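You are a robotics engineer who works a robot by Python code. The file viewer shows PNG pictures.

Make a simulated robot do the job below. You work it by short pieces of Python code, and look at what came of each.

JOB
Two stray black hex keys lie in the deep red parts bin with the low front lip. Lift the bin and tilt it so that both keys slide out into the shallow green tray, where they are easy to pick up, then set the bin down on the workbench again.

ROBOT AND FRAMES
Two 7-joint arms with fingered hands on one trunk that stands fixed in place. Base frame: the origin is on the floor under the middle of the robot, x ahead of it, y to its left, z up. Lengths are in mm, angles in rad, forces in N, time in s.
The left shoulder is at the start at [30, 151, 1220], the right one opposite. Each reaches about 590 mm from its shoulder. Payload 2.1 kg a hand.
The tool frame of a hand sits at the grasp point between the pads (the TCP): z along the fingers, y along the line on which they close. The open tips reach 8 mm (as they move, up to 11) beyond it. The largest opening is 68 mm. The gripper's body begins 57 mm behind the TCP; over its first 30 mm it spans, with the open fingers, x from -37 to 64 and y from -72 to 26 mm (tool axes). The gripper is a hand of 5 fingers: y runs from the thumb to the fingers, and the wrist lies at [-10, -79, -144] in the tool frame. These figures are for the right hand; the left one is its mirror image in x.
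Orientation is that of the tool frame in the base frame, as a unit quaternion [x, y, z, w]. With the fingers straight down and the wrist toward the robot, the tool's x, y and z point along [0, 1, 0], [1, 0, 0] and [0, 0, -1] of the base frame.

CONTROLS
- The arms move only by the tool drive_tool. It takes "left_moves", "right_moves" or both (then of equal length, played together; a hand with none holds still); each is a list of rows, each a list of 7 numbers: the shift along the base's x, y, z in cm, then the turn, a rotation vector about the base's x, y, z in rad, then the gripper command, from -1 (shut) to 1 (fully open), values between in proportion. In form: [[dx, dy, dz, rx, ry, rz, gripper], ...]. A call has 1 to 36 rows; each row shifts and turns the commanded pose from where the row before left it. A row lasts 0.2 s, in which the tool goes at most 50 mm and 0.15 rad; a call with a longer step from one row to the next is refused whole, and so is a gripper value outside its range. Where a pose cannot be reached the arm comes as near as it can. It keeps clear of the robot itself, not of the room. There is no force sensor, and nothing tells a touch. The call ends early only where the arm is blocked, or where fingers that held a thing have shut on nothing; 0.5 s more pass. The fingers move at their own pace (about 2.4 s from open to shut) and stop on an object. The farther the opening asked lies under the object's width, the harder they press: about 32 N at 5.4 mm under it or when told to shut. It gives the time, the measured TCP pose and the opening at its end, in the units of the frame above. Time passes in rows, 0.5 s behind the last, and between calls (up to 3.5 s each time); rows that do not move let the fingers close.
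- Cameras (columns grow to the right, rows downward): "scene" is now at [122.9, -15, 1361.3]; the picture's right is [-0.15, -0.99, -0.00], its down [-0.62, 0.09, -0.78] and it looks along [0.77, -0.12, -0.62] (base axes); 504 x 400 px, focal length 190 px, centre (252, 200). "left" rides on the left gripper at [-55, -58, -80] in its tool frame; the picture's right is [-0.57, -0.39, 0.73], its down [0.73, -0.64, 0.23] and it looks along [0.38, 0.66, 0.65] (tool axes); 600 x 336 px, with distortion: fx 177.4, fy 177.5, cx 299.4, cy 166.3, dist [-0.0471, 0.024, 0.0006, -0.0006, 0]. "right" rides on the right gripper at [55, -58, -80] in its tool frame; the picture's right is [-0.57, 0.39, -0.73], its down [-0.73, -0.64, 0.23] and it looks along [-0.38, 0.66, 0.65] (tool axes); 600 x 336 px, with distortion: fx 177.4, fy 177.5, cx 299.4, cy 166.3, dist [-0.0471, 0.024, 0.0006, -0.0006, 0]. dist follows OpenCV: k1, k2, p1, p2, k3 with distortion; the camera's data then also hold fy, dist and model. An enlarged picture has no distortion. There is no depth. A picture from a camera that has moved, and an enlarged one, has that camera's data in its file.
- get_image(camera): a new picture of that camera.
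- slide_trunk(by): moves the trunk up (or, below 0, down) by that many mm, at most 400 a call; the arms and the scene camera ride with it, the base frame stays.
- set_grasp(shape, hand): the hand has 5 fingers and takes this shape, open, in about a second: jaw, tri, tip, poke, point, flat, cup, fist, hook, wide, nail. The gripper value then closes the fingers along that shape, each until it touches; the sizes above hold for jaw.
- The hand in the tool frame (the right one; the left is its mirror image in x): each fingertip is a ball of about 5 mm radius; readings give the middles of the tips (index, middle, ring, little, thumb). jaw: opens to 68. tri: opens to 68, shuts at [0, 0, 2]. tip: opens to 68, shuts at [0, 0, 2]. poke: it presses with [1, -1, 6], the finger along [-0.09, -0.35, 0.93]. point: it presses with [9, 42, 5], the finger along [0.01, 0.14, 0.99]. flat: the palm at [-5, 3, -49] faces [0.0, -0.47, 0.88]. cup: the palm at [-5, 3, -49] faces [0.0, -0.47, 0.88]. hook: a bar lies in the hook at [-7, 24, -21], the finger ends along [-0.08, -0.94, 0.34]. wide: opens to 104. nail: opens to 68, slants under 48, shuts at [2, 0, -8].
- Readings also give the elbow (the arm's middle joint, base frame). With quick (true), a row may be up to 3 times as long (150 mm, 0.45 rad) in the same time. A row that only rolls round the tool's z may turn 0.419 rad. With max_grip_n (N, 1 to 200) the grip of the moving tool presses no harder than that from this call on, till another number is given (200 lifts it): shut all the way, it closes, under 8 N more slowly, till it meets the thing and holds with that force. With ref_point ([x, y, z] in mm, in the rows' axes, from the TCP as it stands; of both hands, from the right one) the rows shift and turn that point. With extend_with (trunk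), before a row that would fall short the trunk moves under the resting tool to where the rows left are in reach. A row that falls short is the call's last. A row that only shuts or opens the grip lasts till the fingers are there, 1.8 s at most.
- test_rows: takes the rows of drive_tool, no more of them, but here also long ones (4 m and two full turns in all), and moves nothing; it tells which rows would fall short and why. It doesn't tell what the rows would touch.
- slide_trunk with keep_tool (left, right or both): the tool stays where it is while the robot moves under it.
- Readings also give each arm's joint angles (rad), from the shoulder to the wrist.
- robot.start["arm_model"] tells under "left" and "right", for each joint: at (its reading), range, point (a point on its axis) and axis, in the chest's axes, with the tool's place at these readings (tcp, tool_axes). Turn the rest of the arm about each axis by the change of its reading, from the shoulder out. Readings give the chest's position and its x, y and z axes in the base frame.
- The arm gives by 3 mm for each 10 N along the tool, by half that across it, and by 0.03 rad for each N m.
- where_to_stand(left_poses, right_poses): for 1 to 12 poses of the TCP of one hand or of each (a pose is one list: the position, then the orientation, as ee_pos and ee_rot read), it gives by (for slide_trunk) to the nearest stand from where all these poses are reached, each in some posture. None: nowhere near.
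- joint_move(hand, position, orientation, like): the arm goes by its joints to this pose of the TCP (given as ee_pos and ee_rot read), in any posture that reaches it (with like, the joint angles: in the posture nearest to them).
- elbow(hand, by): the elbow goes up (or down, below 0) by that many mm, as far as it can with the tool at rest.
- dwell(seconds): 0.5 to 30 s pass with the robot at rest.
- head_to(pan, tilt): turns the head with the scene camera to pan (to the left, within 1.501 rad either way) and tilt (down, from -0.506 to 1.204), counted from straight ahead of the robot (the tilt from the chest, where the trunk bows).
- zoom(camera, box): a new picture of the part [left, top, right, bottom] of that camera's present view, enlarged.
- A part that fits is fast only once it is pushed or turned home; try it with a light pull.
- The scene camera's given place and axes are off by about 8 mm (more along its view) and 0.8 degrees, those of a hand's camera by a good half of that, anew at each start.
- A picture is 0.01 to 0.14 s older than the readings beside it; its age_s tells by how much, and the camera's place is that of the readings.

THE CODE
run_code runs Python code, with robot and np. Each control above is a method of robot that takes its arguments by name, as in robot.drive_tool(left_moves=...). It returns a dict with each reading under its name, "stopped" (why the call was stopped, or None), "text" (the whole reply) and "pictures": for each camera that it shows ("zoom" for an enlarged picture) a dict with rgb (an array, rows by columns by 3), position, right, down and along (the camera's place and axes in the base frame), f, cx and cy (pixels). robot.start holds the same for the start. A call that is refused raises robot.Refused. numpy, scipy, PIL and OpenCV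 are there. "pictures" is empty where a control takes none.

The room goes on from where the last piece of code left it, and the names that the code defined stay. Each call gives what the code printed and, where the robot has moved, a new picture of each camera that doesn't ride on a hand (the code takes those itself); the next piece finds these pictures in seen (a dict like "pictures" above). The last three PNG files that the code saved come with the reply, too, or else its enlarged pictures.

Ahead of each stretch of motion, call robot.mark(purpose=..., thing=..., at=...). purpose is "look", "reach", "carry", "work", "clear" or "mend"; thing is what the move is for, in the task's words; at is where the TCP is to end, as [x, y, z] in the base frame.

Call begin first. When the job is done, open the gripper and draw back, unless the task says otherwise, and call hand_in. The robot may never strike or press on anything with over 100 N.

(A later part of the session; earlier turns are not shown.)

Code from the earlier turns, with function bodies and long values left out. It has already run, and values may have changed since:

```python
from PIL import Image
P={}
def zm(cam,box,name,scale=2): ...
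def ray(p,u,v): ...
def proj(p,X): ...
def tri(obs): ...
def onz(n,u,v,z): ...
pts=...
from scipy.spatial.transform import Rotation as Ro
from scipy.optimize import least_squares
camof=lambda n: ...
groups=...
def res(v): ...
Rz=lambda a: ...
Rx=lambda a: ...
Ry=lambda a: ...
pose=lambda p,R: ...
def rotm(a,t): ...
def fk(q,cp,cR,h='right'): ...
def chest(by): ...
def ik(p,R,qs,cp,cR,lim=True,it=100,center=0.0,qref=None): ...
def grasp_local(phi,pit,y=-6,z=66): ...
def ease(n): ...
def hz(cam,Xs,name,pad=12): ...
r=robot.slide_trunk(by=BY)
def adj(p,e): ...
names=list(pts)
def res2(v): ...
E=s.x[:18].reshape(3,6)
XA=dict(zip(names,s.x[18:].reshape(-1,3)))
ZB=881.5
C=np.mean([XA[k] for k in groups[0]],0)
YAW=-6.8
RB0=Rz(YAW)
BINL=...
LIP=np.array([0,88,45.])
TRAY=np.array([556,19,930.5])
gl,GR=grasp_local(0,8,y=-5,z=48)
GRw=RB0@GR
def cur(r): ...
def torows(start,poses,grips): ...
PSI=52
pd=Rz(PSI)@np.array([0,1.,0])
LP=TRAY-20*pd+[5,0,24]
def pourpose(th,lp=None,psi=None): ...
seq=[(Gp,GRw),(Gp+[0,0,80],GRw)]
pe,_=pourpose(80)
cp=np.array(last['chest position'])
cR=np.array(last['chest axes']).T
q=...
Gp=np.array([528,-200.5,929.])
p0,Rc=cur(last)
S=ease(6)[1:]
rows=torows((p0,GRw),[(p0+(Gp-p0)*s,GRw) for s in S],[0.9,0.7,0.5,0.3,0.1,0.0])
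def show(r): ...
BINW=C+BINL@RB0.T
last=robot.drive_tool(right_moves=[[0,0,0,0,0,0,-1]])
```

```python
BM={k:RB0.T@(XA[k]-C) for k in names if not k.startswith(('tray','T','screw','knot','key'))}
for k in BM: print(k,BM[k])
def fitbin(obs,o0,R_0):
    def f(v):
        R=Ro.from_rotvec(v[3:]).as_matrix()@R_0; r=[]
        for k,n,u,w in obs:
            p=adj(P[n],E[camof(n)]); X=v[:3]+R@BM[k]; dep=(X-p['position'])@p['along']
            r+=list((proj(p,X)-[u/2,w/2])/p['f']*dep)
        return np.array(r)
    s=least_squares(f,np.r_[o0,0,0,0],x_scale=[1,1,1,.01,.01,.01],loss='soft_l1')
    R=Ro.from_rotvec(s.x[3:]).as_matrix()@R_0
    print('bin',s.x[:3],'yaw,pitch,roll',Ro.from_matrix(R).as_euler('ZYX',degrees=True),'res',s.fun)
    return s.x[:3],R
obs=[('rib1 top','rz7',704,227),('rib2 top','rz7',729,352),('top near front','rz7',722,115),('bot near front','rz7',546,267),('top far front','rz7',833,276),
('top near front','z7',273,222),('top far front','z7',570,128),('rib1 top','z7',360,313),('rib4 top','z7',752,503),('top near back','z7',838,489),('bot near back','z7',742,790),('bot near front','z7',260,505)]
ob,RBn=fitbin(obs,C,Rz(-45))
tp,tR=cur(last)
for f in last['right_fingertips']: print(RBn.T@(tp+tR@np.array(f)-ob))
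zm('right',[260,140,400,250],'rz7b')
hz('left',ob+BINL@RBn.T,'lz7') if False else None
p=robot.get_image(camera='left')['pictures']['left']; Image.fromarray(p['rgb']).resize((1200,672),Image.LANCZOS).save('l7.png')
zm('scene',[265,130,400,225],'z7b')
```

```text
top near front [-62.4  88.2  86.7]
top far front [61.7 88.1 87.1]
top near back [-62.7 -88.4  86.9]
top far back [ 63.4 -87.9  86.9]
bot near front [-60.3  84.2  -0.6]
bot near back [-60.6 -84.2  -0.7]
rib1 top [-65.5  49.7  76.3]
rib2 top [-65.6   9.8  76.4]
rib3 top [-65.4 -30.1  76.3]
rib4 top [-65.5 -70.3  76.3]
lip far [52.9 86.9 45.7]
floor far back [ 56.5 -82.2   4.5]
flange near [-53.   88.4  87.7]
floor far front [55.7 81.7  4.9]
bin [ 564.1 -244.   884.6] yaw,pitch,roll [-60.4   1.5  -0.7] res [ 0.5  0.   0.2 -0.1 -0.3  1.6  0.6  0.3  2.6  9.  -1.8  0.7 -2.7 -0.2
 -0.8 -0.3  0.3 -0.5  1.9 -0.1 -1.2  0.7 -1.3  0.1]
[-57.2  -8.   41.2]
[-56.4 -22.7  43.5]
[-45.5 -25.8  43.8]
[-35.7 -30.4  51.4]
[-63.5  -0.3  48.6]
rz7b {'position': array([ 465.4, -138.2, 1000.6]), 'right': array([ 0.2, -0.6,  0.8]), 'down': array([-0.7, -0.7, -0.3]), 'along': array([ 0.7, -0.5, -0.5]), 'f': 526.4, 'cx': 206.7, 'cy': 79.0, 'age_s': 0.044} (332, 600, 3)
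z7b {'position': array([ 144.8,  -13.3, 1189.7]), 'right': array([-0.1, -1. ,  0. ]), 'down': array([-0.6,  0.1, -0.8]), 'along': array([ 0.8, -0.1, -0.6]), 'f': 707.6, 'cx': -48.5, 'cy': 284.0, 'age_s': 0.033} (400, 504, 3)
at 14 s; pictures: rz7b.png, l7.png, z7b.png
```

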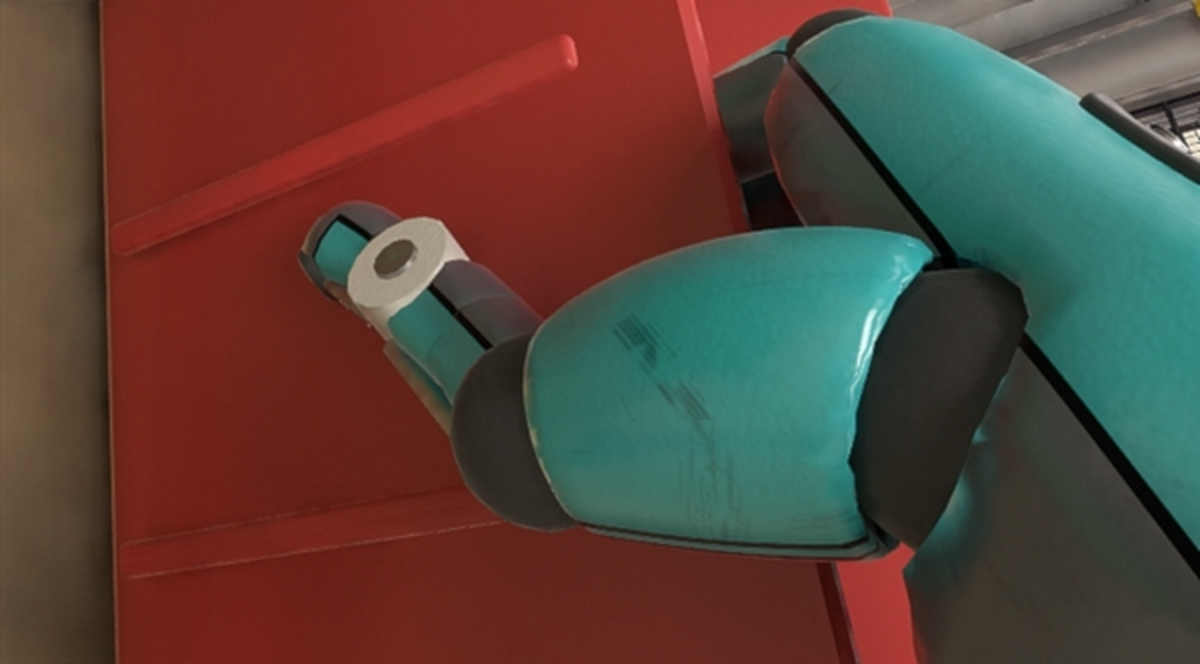

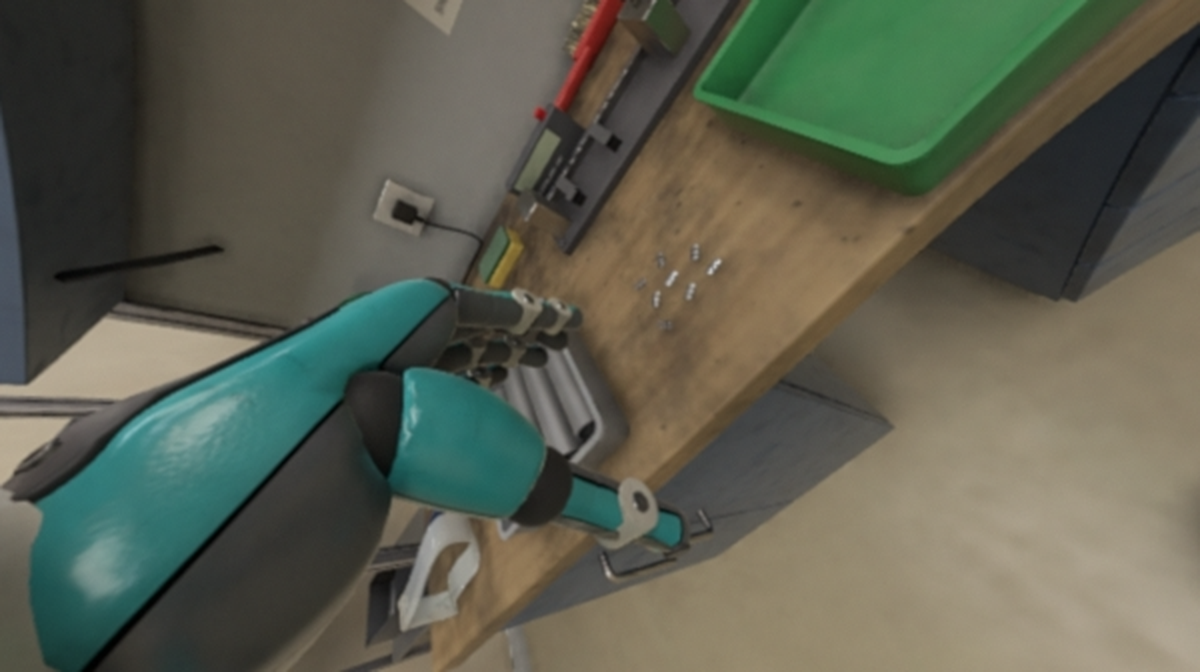

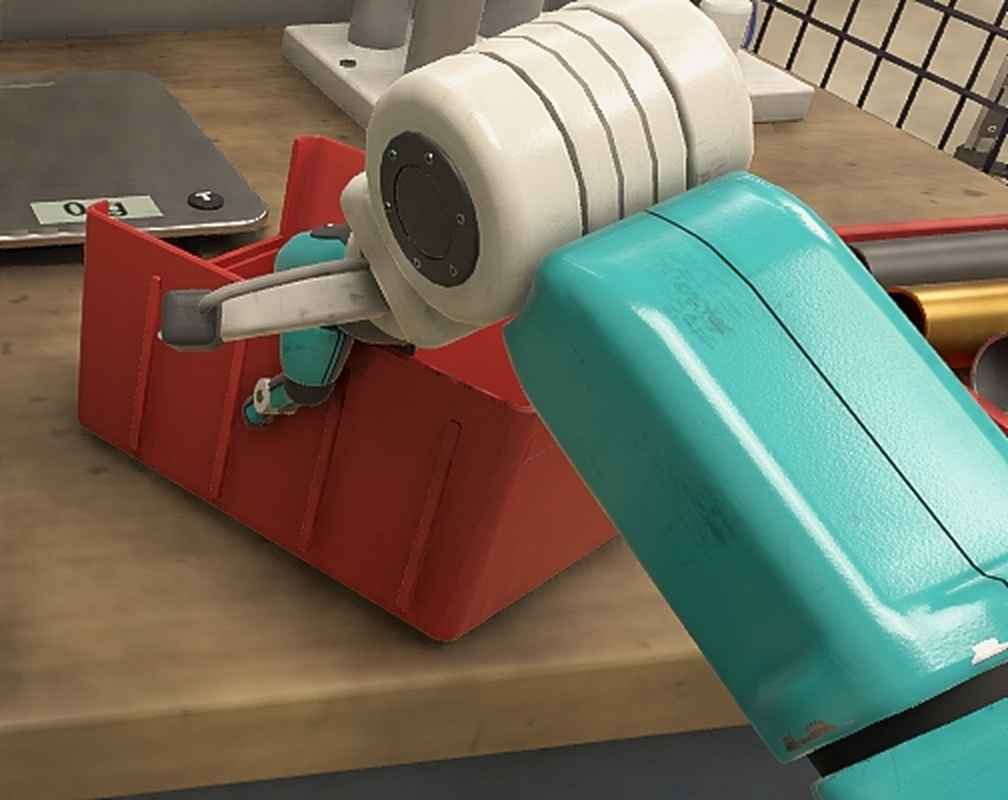

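```python
def intool(n,u,v,tp,tR):
    o,d=ray(adj(P[n],E[camof(n)]),u/2,v/2); return tR.T@(o-tp),tR.T@d
def tri_r(rs):
    A=np.zeros((3,3)); b=np.zeros(3)
    for o,d in rs: M=np.eye(3)-np.outer(d,d); A+=M; b+=M@o
    return np.linalg.solve(A,b)
t4=cur(r); t0=cur(robot.start)
print('PIP',tri_r([intool('rz4',903,298,*t4),intool('z4',545,118,*t4),intool('zhr',293,515,*t0)]))
print('DIP',tri_r([intool('rz4',860,305,*t4),intool('z4',531,168,*t4),intool('zhr',271,572,*t0)]))
print('MCP',tri_r([intool('rz4',1003,290,*t4),intool('zhr',348,415,*t0)]))
print('thumb IP',tri_r([intool('rz4',741,570,*t4),intool('z4',618,311,*t4),intool('zhr',441,655,*t0)]))
robot.mark(purpose='mend',thing='red parts bin',at=[525,-196,929])
last=robot.set_grasp(shape='tri',hand='right'); show(last)
BINW=ob+BINL@RBn.T
zm('right',[170,60,450,336],'rz8')
zm('scene',[255,125,365,220],'z8')
```

```text
PIP [  8.9  32.7 -22.4]
DIP [ 7.6 38.8 -6.1]
MCP [  8.   23.2 -47.4]
thumb IP [  6.1 -33.2 -12.2]
None 
right_ee_pos: [525.9, -201.8, 929.3] 
right_ee_rot: [0.747, 0.662, 0.046, 0.052] 
right_grip_width: 65.8 
right_fingertips: [[5.7, 33.6, 4.7], [-6.2, 35.5, 3.3], [-16.1, -5.9, -34.7], [-23.0, -7.4, -38.1], [3.0, -32.1, 3.0]] 
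right_joint angles: [1.267, 0.48, -0.597, 1.161, 0.536, -1.312, 0.398] 
chest position: [31.9, -0.2, 1050.1]
rz8 {'position': array([ 465.2, -138.2, 1001.4]), 'right': array([ 0.2, -0.6,  0.8]), 'down': array([-0.7, -0.7, -0.3]), 'along': array([ 0.7, -0.5, -0.5]), 'f': 208.6, 'cx': 286.9, 'cy': 128.0, 'age_s': 0.046} (332, 600, 3)
z8 {'position': array([ 144.3,  -13.3, 1189.8]), 'right': array([-0.1, -1. ,  0. ]), 'down': array([-0.6,  0.1, -0.8]), 'along': array([ 0.8, -0.1, -0.6]), 'f': 798.1, 'cx': 7.8, 'cy': 315.8, 'age_s': 0.036} (400, 504, 3)
at 15 s; pictures: scene, rz8.png, z8.png
```

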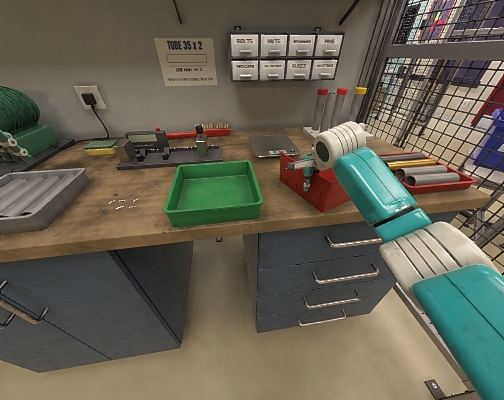

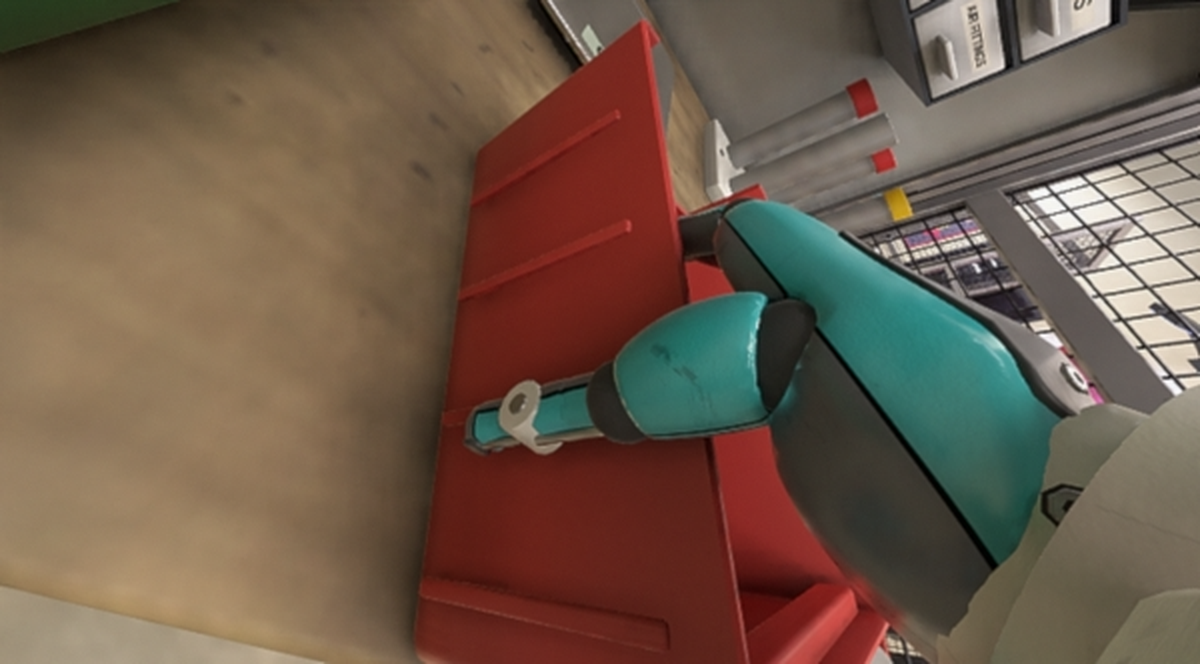

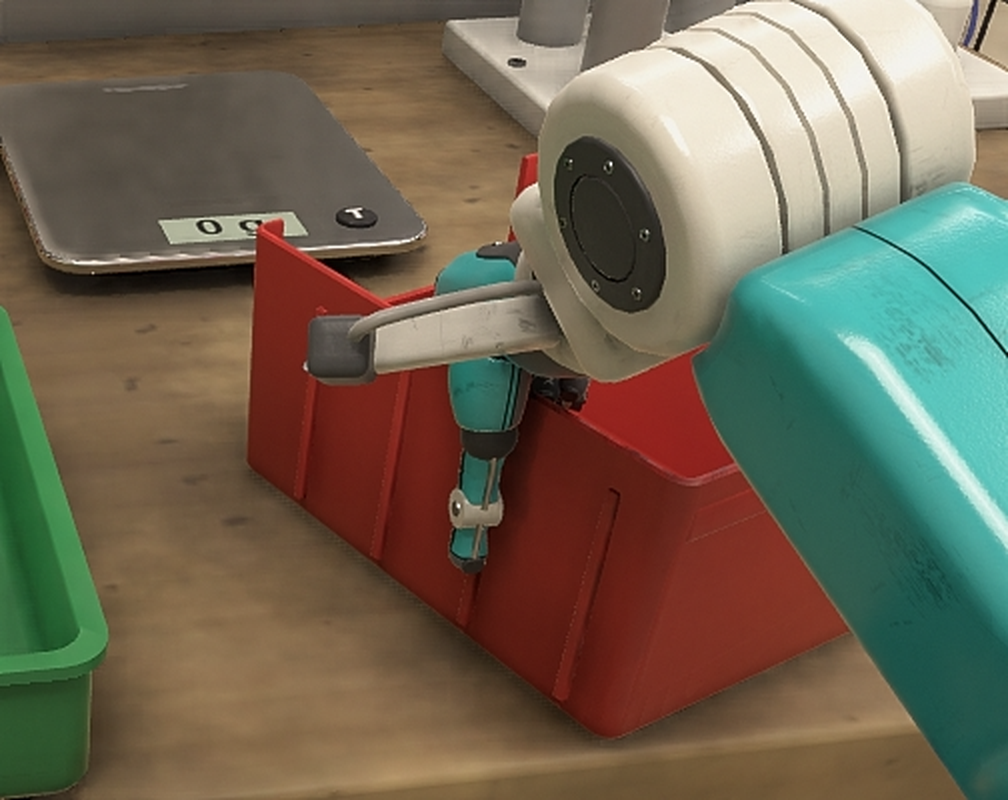

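```python
obs=[('rib1 top','rz8',617,115),('rib2 top','rz8',628,226),('rib4 top','rz8',667,643),('top near front','rz8',645,21),('bot near front','rz8',477,153),
('top near front','z8',259,230),('rib4 top','z8',612,490),('top near back','z8',690,485),('bot near back','z8',605,738),('bot near front','z8',248,464)]
ob,RBn=fitbin(obs,ob,RBn)
tp,tR=cur(last)
print('tcp',RBn.T@(tp-ob))
for f in last['right_fingertips']: print(RBn.T@(tp+tR@np.array(f)-ob))
print(ob+BINL@RBn.T)
# wall thickness from rz5
a=onz('rz5',400/2,390/2,968); b=onz('rz5',420/2,352/2,968); print('thick',(RB0.T@(b-a)))
zm('right',[290,140,430,250],'rz8b')
zm('scene',[290,145,345,195],'z8b')
```

```text
bin [ 558.6 -252.8  882.2] yaw,pitch,roll [-68.7  -0.3  -0.2] res [ 0.2 -0.   0.   0.2 -0.   0.2 -1.4  0.7  0.1 -0.  -0.6 -0.8  0.8 -0.1
 -0.4 -0.  -0.2  0.1  0.  -0.3]
tcp [-59.1 -12.1  47.3]
[-48.1  20.5  47.4]
[-36.8  16.3  49. ]
[-49.8 -29.2  80.8]
[-44.6 -34.2  83.9]
[-76.7 -38.3  39.9]
[[ 617.5 -164.3  881.6]
 [ 661.9 -277.9  882.2]
 [ 499.8 -341.3  882.9]
 [ 455.4 -227.6  882.2]
 [ 619.7 -160.8  968.5]
 [ 665.5 -278.1  969.2]
 [ 497.9 -343.7  969.9]
 [ 452.  -226.3  969.2]]
thick [2.4 1.2 0. ]
rz8b {'position': array([ 465.2, -138.2, 1001.4]), 'right': array([ 0.2, -0.6,  0.8]), 'down': array([-0.7, -0.7, -0.3]), 'along': array([ 0.7, -0.5, -0.5]), 'f': 524.0, 'cx': 116.5, 'cy': 79.3, 'age_s': 0.046} (332, 600, 3)
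z8b {'position': array([ 144.3,  -13.3, 1189.8]), 'right': array([-0.1, -1. ,  0. ]), 'down': array([-0.6,  0.1, -0.8]), 'along': array([ 0.8, -0.1, -0.6]), 'f': 1516.3, 'cx': -272.0, 'cy': 440.0, 'age_s': 0.036} (400, 504, 3)
at 15 s; pictures: rz8b.png, z8b.png
```

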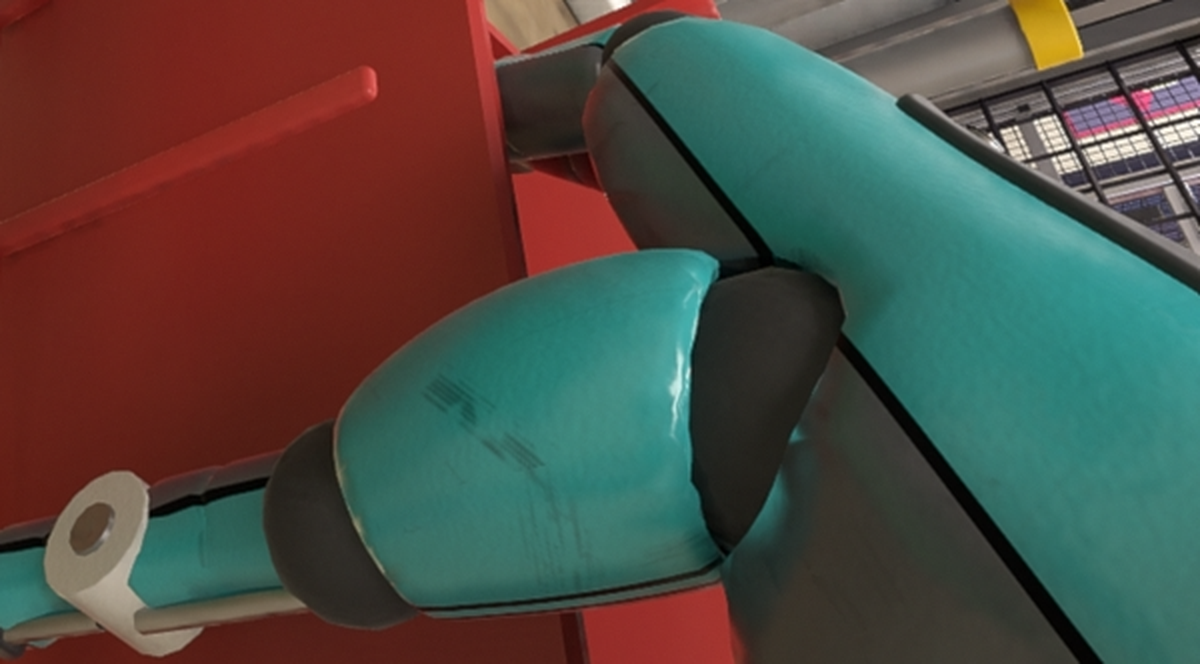

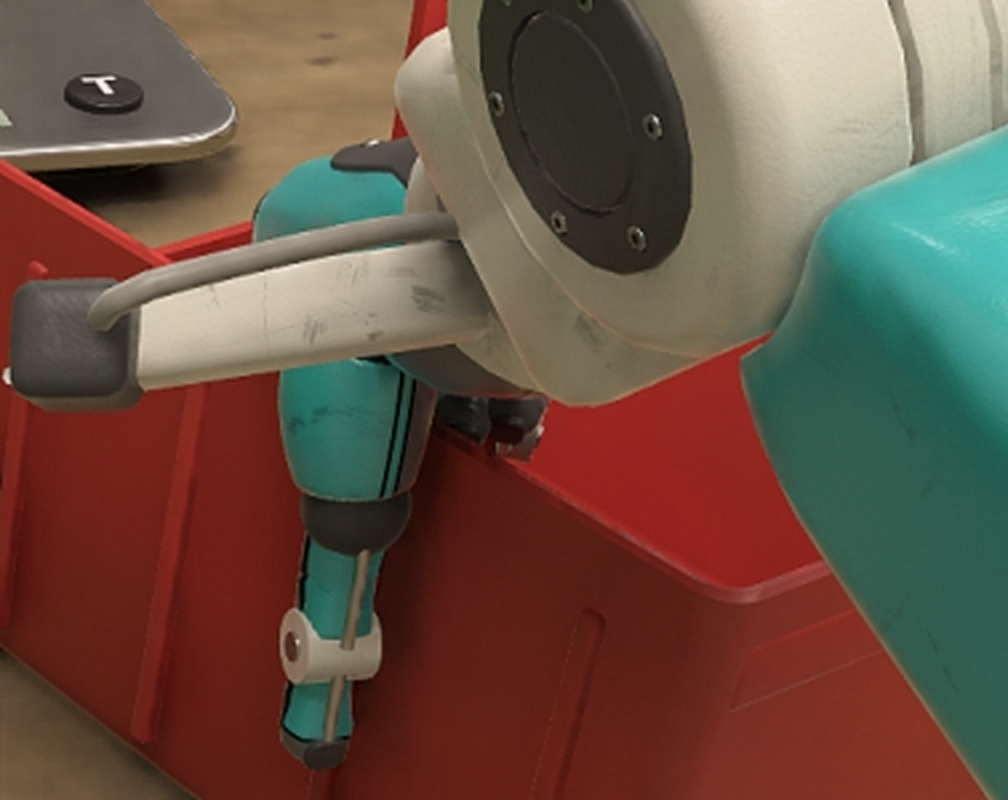

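```python
robot.mark(purpose='mend',thing='red parts bin',at=[511,-216,927])
last=robot.set_grasp(shape='jaw',hand='right'); show(last)
gv=lambda w: float(w/34.0-1)
p0,Rc=cur(last)
ws=[62,56,50,44,38,32,27,23,19.5,16,12.5,9]
fr=[0,0,0,0,0,0,0,.05,.2,.42,.7,1]
tgt=np.array([511,-216,927.])
rows=torows((p0,Rc),[(p0+(tgt-p0)*f,Rc) for f in fr],[gv(w) for w in ws])
last=robot.drive_tool(right_moves=rows,max_grip_n=14); show(last)
zm('right',[150,30,450,336],'rz9')
zm('scene',[255,125,365,220],'z9')
```

```text
None 
right_ee_pos: [526.1, -201.7, 929.1] 
right_ee_rot: [0.746, 0.662, 0.046, 0.052] 
right_grip_width: 64.6 
right_fingertips: [[4.4, 38.3, 2.2], [-7.1, 38.5, 2.2], [-18.4, 34.7, 0.9], [-28.8, 28.7, -8.8], [-0.5, -38.9, 0.7]] 
right_joint angles: [1.267, 0.478, -0.597, 1.161, 0.534, -1.312, 0.398] 
chest position: [32.0, -0.2, 1050.1]
None 
right_ee_pos: [509.5, -214.5, 928.2] 
right_ee_rot: [0.747, 0.662, 0.046, 0.052] 
right_grip_width: 11.5 
right_fingertips: [[4.3, 10.5, 2.0], [-6.4, 9.3, 2.5], [-18.4, 8.0, -0.2], [-28.9, 10.2, -7.9], [1.9, -2.9, 0.2]] 
right_joint angles: [1.201, 0.559, -0.565, 1.288, 0.565, -1.351, 0.408] 
chest position: [31.8, 0.0, 1050.1]
rz9 {'position': array([ 450. , -151.2,  999.8]), 'right': array([ 0.2, -0.6,  0.8]), 'down': array([-0.7, -0.7, -0.3]), 'along': array([ 0.7, -0.5, -0.5]), 'f': 188.4, 'cx': 298.9, 'cy': 147.9, 'age_s': 0.027} (332, 600, 3)
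z9 {'position': array([ 144.2,  -13.1, 1189.8]), 'right': array([-0.1, -1. ,  0. ]), 'down': array([-0.6,  0.1, -0.8]), 'along': array([ 0.8, -0.1, -0.6]), 'f': 798.1, 'cx': 7.8, 'cy': 315.8, 'age_s': 0.016} (400, 504, 3)
at 20 s; pictures: scene, rz9.png, z9.png
```

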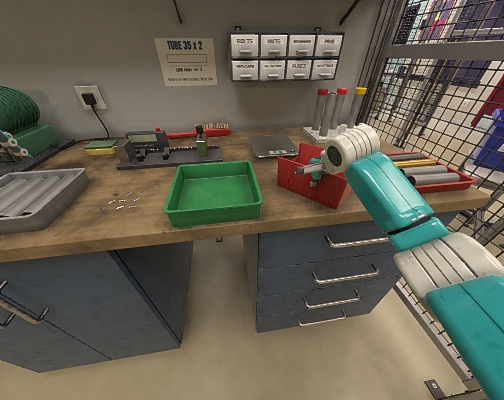

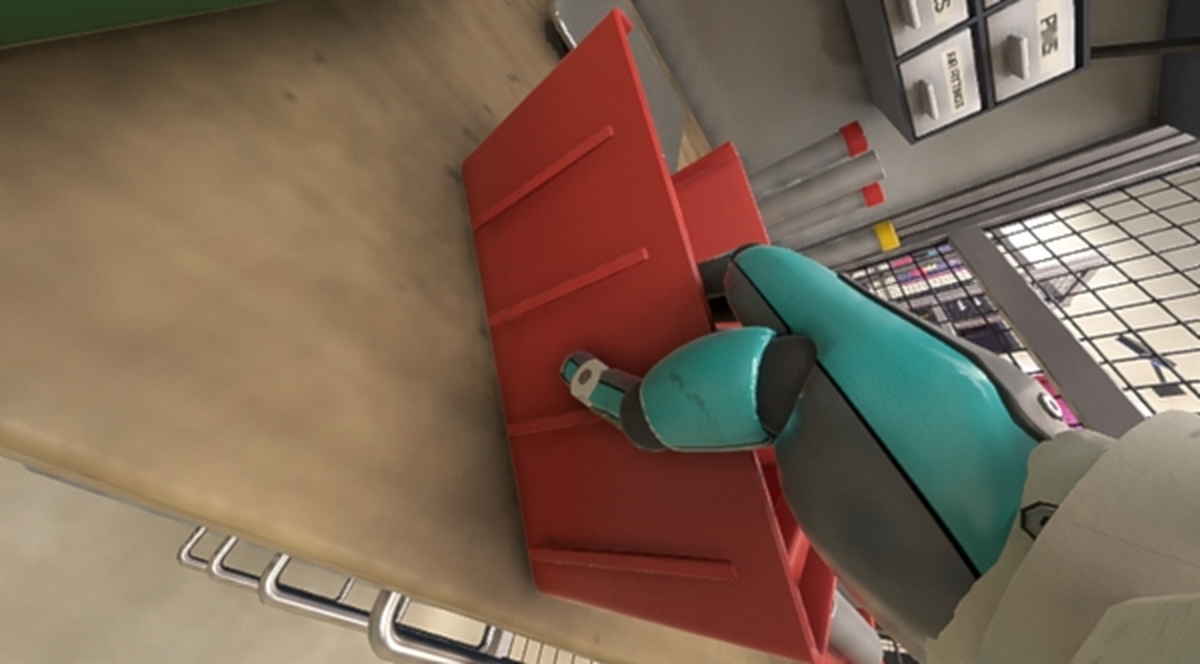

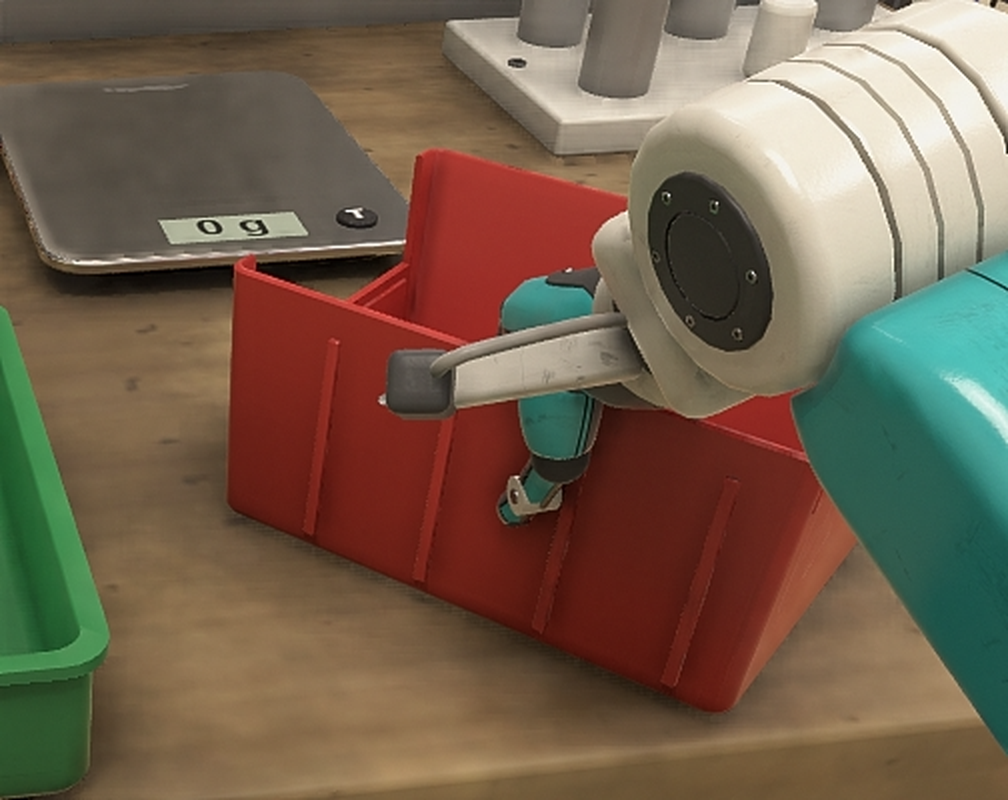

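```python
obs=[('rib1 top','rz9',610,131),('rib2 top','rz9',645,254),('rib4 top','rz9',734,573),('top near front','rz9',617,9),('bot near front','rz9',462,168),('bot near back','rz9',537,589),
('top near front','z9',236,266),('rib1 top','z9',333,340),('rib4 top','z9',732,480),('bot near back','z9',716,712),('bot near front','z9',229,507),('top far front','z9',436,150)]
ob,RBn=fitbin(obs,ob,RBn)
def tips(r,ob,RBn):
    tp,tR=cur(r)
    print('tcp',RBn.T@(tp-ob))
    for f in r['right_fingertips']: print(RBn.T@(tp+tR@np.array(f)-ob))
    print(ob+BINL[:4]@RBn.T)
    for y in (20,-10,-40): print('rim in tool',tR.T@(ob+RBn@[-62,y,87]-tp))
tips(last,ob,RBn)
zm('right',[270,140,410,250],'rz9b')
```

```text
bin [ 566.3 -253.2  881.7] yaw,pitch,roll [-48.9  -0.1  -0.3] res [ 0.4  0.2  0.1 -0.2  0.2  0.  -1.   1.6  0.5 -0.5 -0.5  0.3 -0.3  0.4
  0.2 -0.3  0.2 -0.6 -0.2  0.9 -0.1 -0.3 -0.6 -0.6]
tcp [-66.4 -17.6  46.5]
[-61.3  -7.3  46.1]
[-55.  -16.   45.3]
[-48.2 -26.   47.8]
[-40.3 -33.1  55.6]
[-69.8 -18.1  46. ]
[[ 591.8 -150.1  881.1]
 [ 672.  -242.1  881.4]
 [ 540.7 -356.4  882.4]
 [ 460.6 -264.4  882.1]]
rim in tool [ 25.2  33.8 -35.9]
rim in tool [  3.   14.  -38.9]
rim in tool [-19.3  -5.9 -41.8]
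rz9b {'position': array([ 450. , -151.2,  999.8]), 'right': array([ 0.2, -0.6,  0.8]), 'down': array([-0.7, -0.7, -0.3]), 'along': array([ 0.7, -0.5, -0.5]), 'f': 525.4, 'cx': 176.5, 'cy': 79.2, 'age_s': 0.027} (332, 600, 3)
at 20 s; pictures: rz9b.png
```

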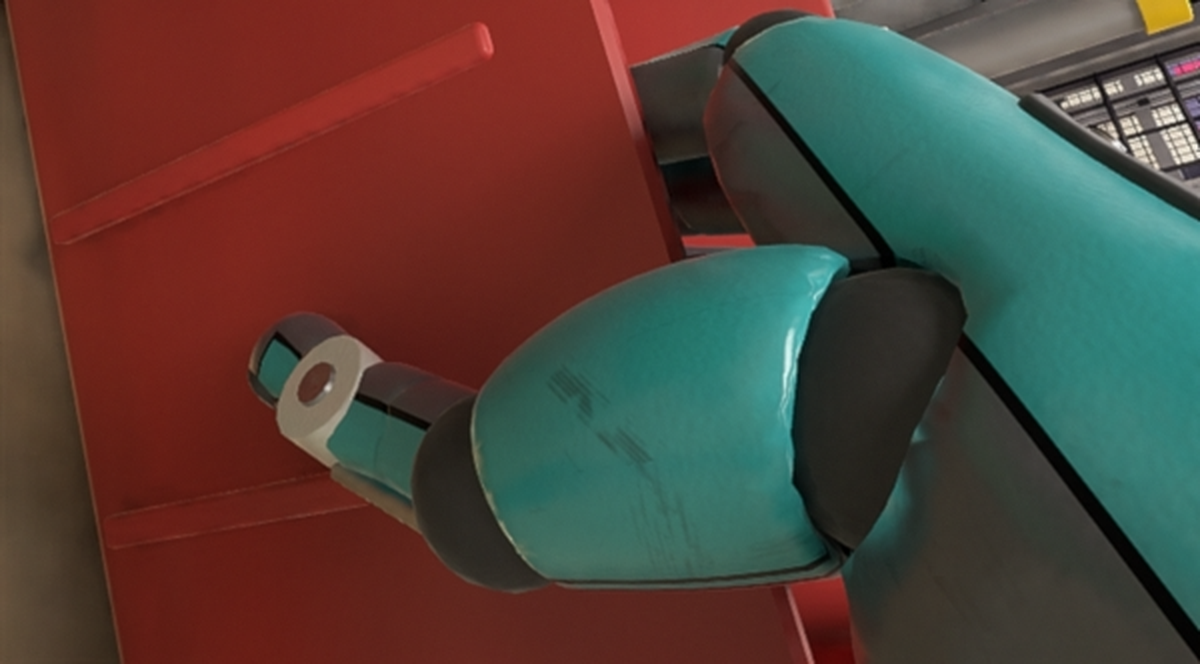

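```python
from scipy.spatial.transform import Slerp
def interp(a,b,S):
    sl=Slerp([0,1],Ro.from_matrix([a[1],b[1]]))
    return [(a[0]+(b[0]-a[0])*s,sl(float(np.clip(s,0,1))).as_matrix()) for s in S]
RBg=Rz(-48.9)
G2=(ob+RBg@np.array([-62.5,-7,0]),RBg@GR); G2[0][2]=924.5
st=(np.array([510.3,-215.3,927.6]),cur(last)[1])
path=[st]+interp(st,G2,ease(8)[1:])
rows=torows(st,path,[gv(w) for w in [21]*8+[14]])
print(G2[0]); print(robot.test_rows(right_moves=rows+[[-1,0,8,0,0,0,gv(14)]])['text'])
robot.mark(purpose='mend',thing='red parts bin',at=[float(x) for x in G2[0]])
last=robot.drive_tool(right_moves=rows+[[0]*6+[gv(w)] for w in [10.5,7,3.7,0.4]],max_grip_n=14); show(last)
zm('right',[130,0,450,336],'rz10')
zm('scene',[255,125,365,220],'z10')
```

```text
[ 519.9 -210.7  924.5]
every row is in reach
right fingertips at the last pose, as now bent (base frame): [[520.0, -217.0, 1003.0], [511.0, -222.0, 1003.0], [502.0, -229.0, 1005.0], [493.0, -236.0, 1013.0], [510.0, -207.0, 1003.0]]
None 
right_ee_pos: [520.7, -210.3, 924.8] 
right_ee_rot: [0.934, 0.351, 0.022, 0.065] 
right_grip_width: 4.6 
right_fingertips: [[8.7, 3.8, 2.4], [-7.2, 4.6, 0.5], [-18.7, 4.6, -0.1], [-27.3, 6.4, -8.6], [1.9, -2.9, 0.2]] 
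right_joint angles: [1.363, 0.271, -0.672, 0.935, 0.063, -1.602, 1.051] 
chest position: [32.0, -0.1, 1050.1]
rz10 {'position': array([ 517.2, -122.1,  996. ]), 'right': array([-0.2, -0.6,  0.8]), 'down': array([-0.9, -0. , -0.3]), 'along': array([ 0.2, -0.8, -0.5]), 'f': 171.4, 'cx': 309.0, 'cy': 164.5, 'age_s': 0.022} (332, 600, 3)
z10 {'position': array([ 144.4,  -13.2, 1189.8]), 'right': array([-0.1, -1. ,  0. ]), 'down': array([-0.6,  0.1, -0.8]), 'along': array([ 0.8, -0.1, -0.6]), 'f': 798.1, 'cx': 7.8, 'cy': 315.8, 'age_s': 0.045} (400, 504, 3)
at 25 s; pictures: scene, rz10.png, z10.png
```

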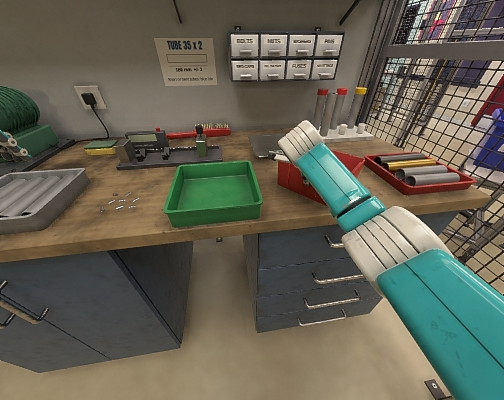

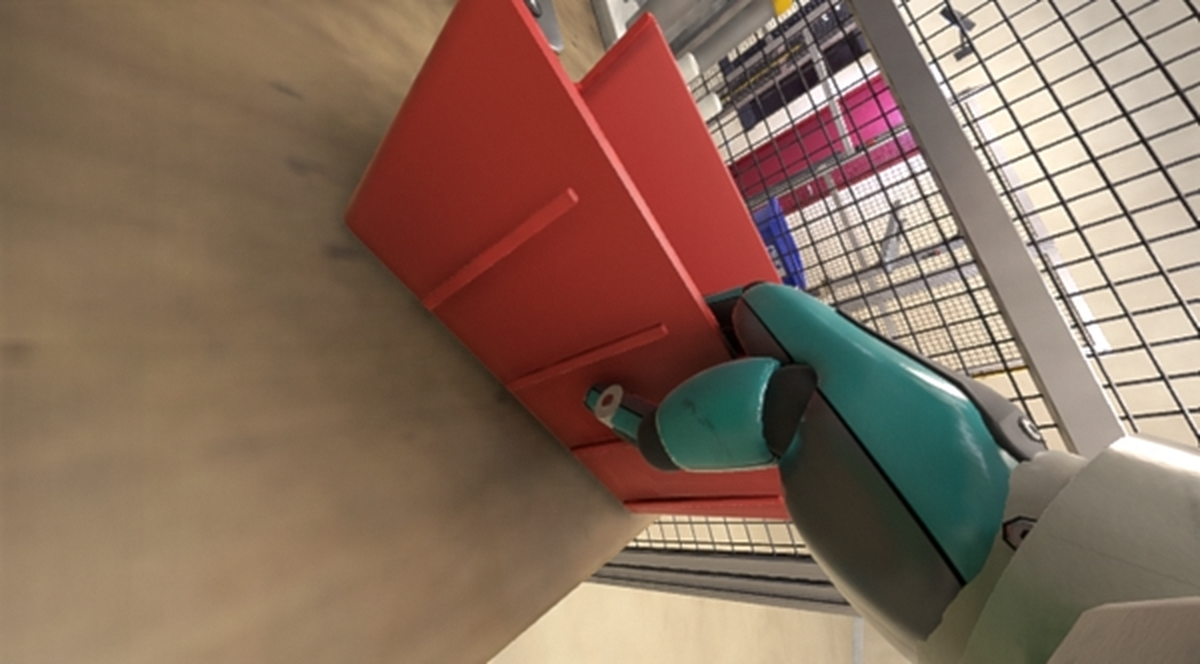

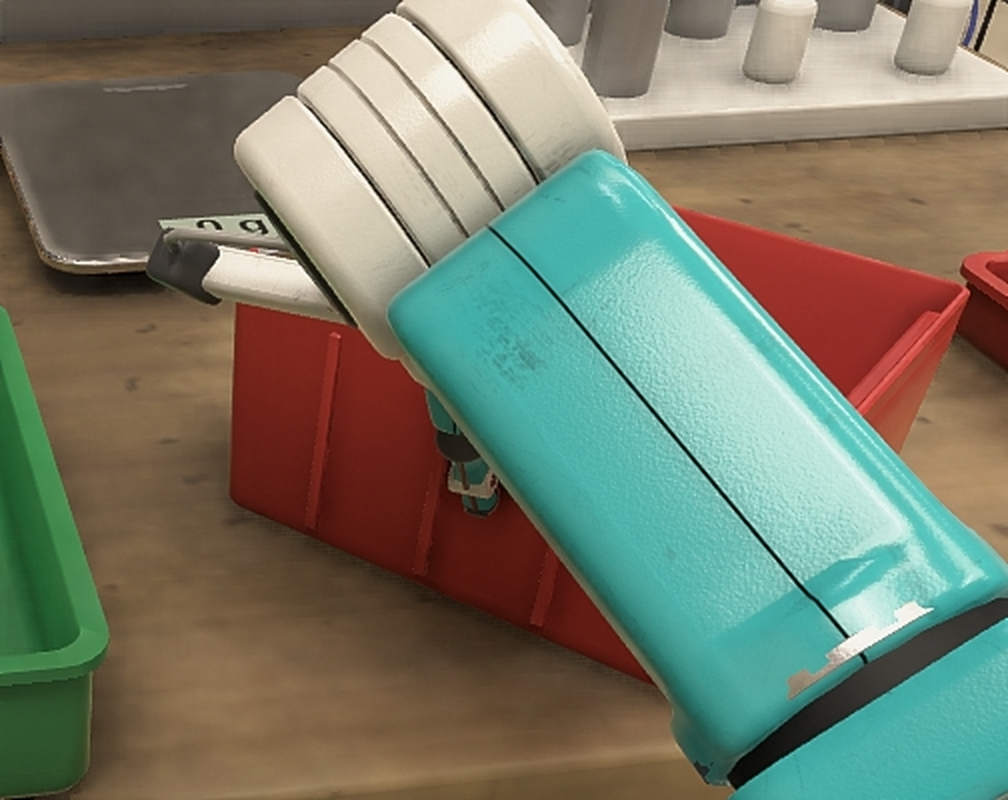

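```python
obs=[('rib1 top','rz10',574,194),('rib2 top','rz10',664,329),('top far front','rz10',650,13),('bot near front','rz10',345,219),
('rib1 top','z10',335,334),('bot near front','z10',232,502),('top far back','z10',968,288)]
ob,RBn=fitbin(obs,ob,RBn); tips(last,ob,RBn)
GW=gv(0.4)
robot.mark(purpose='carry',thing='red parts bin',at=[517,-210,960])
d=np.array([-3,0,35.])
last=robot.drive_tool(right_moves=[list(d*s/10)+[0,0,0,GW] for s in np.diff(ease(5))]); show(last)
zm('right',[130,0,450,336],'rz11')
zm('scene',[255,115,365,210],'z11')
```

```text
bin [ 569.7 -254.9  881.6] yaw,pitch,roll [-48.9  -0.5   0.2] res [-0.3  0.3 -0.  -0.1  0.3  0.8 -0.2  0.2  0.5  0.2 -0.5 -0.8 -0.6 -0.7]
tcp [-65.5  -7.4  43.8]
[-61.4   1.3  41.9]
[-60.8 -14.6  44. ]
[-60.9 -26.1  44.7]
[-60.2 -34.6  53.4]
[-68.3  -5.5  43.2]
[[ 595.2 -151.7  881.4]
 [ 675.4 -243.6  882.4]
 [ 544.3 -358.1  881.7]
 [ 464.1 -266.2  880.7]]
rim in tool [ 27.    9.  -42.6]
rim in tool [ -3.    9.  -42.3]
rim in tool [-33.    8.9 -42.1]
None 
right_ee_pos: [516.0, -209.2, 958.4] 
right_ee_rot: [0.934, 0.351, 0.023, 0.067] 
right_grip_width: 4.1 
right_fingertips: [[2.4, 4.9, 2.2], [-7.2, 4.6, 0.5], [-17.8, 4.4, 0.4], [-27.2, 5.2, -7.9], [-0.2, -1.9, -0.5]] 
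right_joint angles: [1.431, 0.272, -0.654, 0.965, 0.07, -1.684, 1.002] 
chest position: [31.2, 1.3, 1050.3]
rz11 {'position': array([ 514. , -122.4, 1029.2]), 'right': array([-0.2, -0.6,  0.8]), 'down': array([-0.9, -0. , -0.3]), 'along': array([ 0.2, -0.8, -0.5]), 'f': 171.4, 'cx': 309.0, 'cy': 164.5, 'age_s': 0.028} (332, 600, 3)
z11 {'position': array([ 145.1,  -13.2, 1189.7]), 'right': array([-0.1, -1. ,  0. ]), 'down': array([-0.6,  0.1, -0.8]), 'along': array([ 0.8, -0.1, -0.6]), 'f': 798.1, 'cx': 7.8, 'cy': 357.9, 'age_s': 0.017} (400, 504, 3)
at 27 s; pictures: scene, rz11.png, z11.png
```

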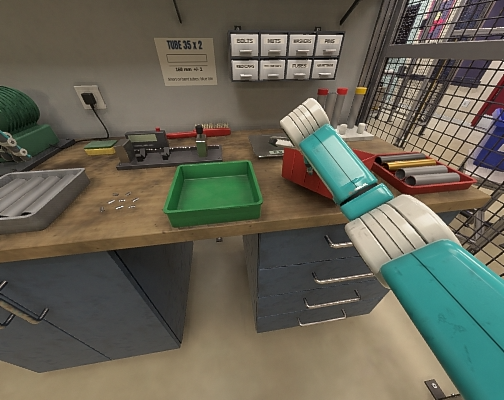

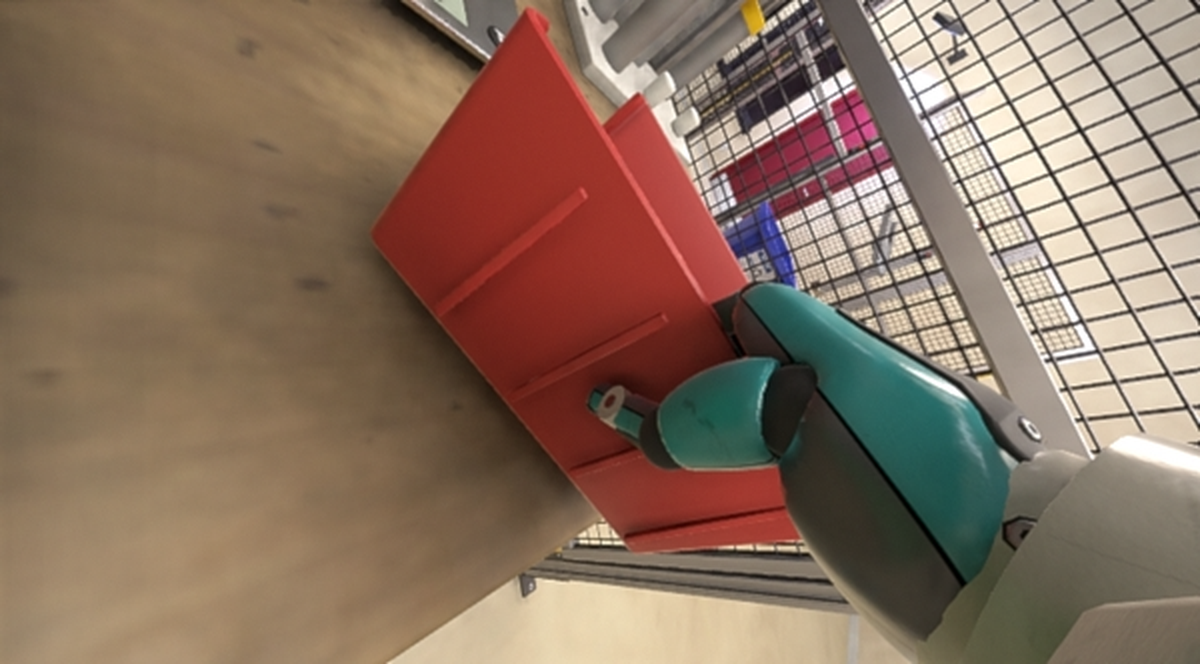

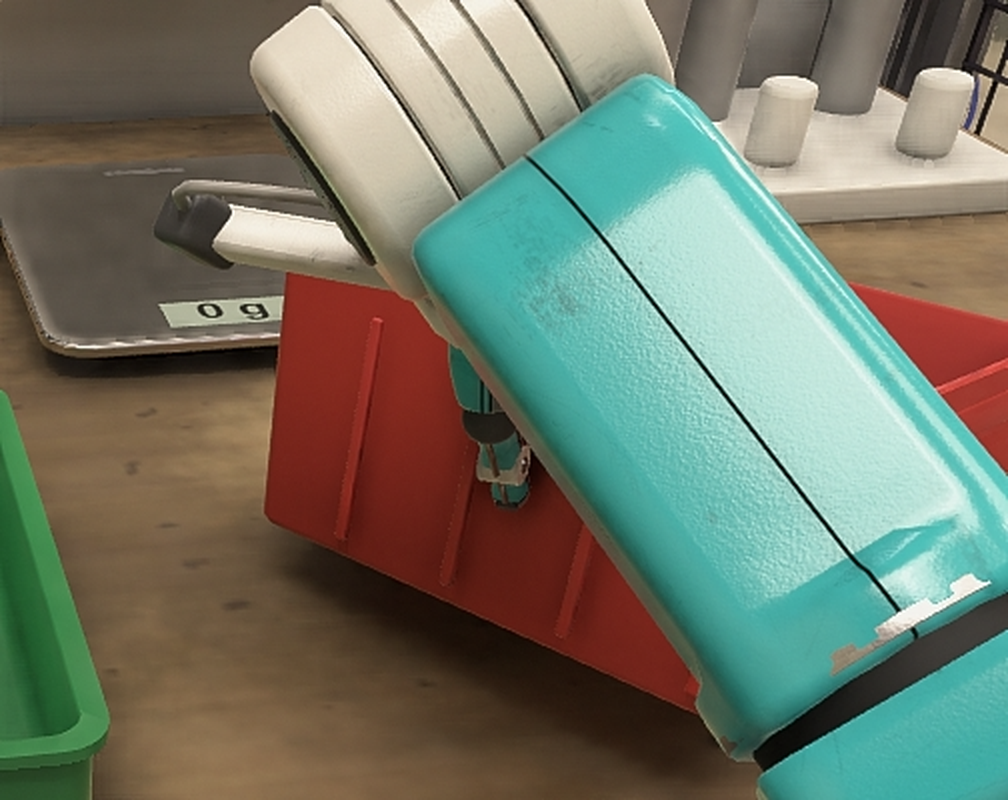

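```python
obs=[('rib1 top','rz11',584,192),('rib2 top','rz11',665,317),('top far front','rz11',639,94),('bot near front','rz11',371,236),('top near front','rz11',529,8),
('rib1 top','z11',377,319),('bot near front','z11',267,520),('bot near back','rz11',632,553)]
ob,RBn=fitbin(obs,ob+[0,0,20],RBn); tips(last,ob,RBn)
zm('right',[270,140,410,250],'rz11b')
zm('scene',[270,125,400,215],'z11b')
```

```text
bin [ 550.9 -258.7  906.4] yaw,pitch,roll [-57.8   7.4  -3.7] res [-0.3 -0.1  0.2  0.2  0.8  0.7 -1.3 -0.  -1.6  0.4  0.6 -0.4 -0.3 -0.5
  0.5 -0.6]
tcp [-66.7  -6.   43.5]
[-61.8  -2.8  42.8]
[-61.1 -12.4  44. ]
[-59.7 -22.9  43.6]
[-59.7 -32.8  51.4]
[-68.6  -6.5  43.4]
[[ 591.7 -160.6  908.6]
 [ 656.3 -262.9  892.9]
 [ 510.2 -356.8  904.2]
 [ 445.6 -254.5  919.9]]
rim in tool [ 26.7  20.  -38.4]
rim in tool [ -2.9  15.9 -40.9]
rim in tool [-32.5  11.8 -43.3]
rz11b {'position': array([ 514. , -122.4, 1029.2]), 'right': array([-0.2, -0.6,  0.8]), 'down': array([-0.9, -0. , -0.3]), 'along': array([ 0.2, -0.8, -0.5]), 'f': 525.4, 'cx': 176.5, 'cy': 79.2, 'age_s': 0.028} (332, 600, 3)
z11b {'position': array([ 145.1,  -13.2, 1189.7]), 'right': array([-0.1, -1. ,  0. ]), 'down': array([-0.6,  0.1, -0.8]), 'along': array([ 0.8, -0.1, -0.6]), 'f': 734.8, 'cx': -69.8, 'cy': 316.3, 'age_s': 0.017} (400, 504, 3)
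at 27 s; pictures: rz11b.png, z11b.png
```

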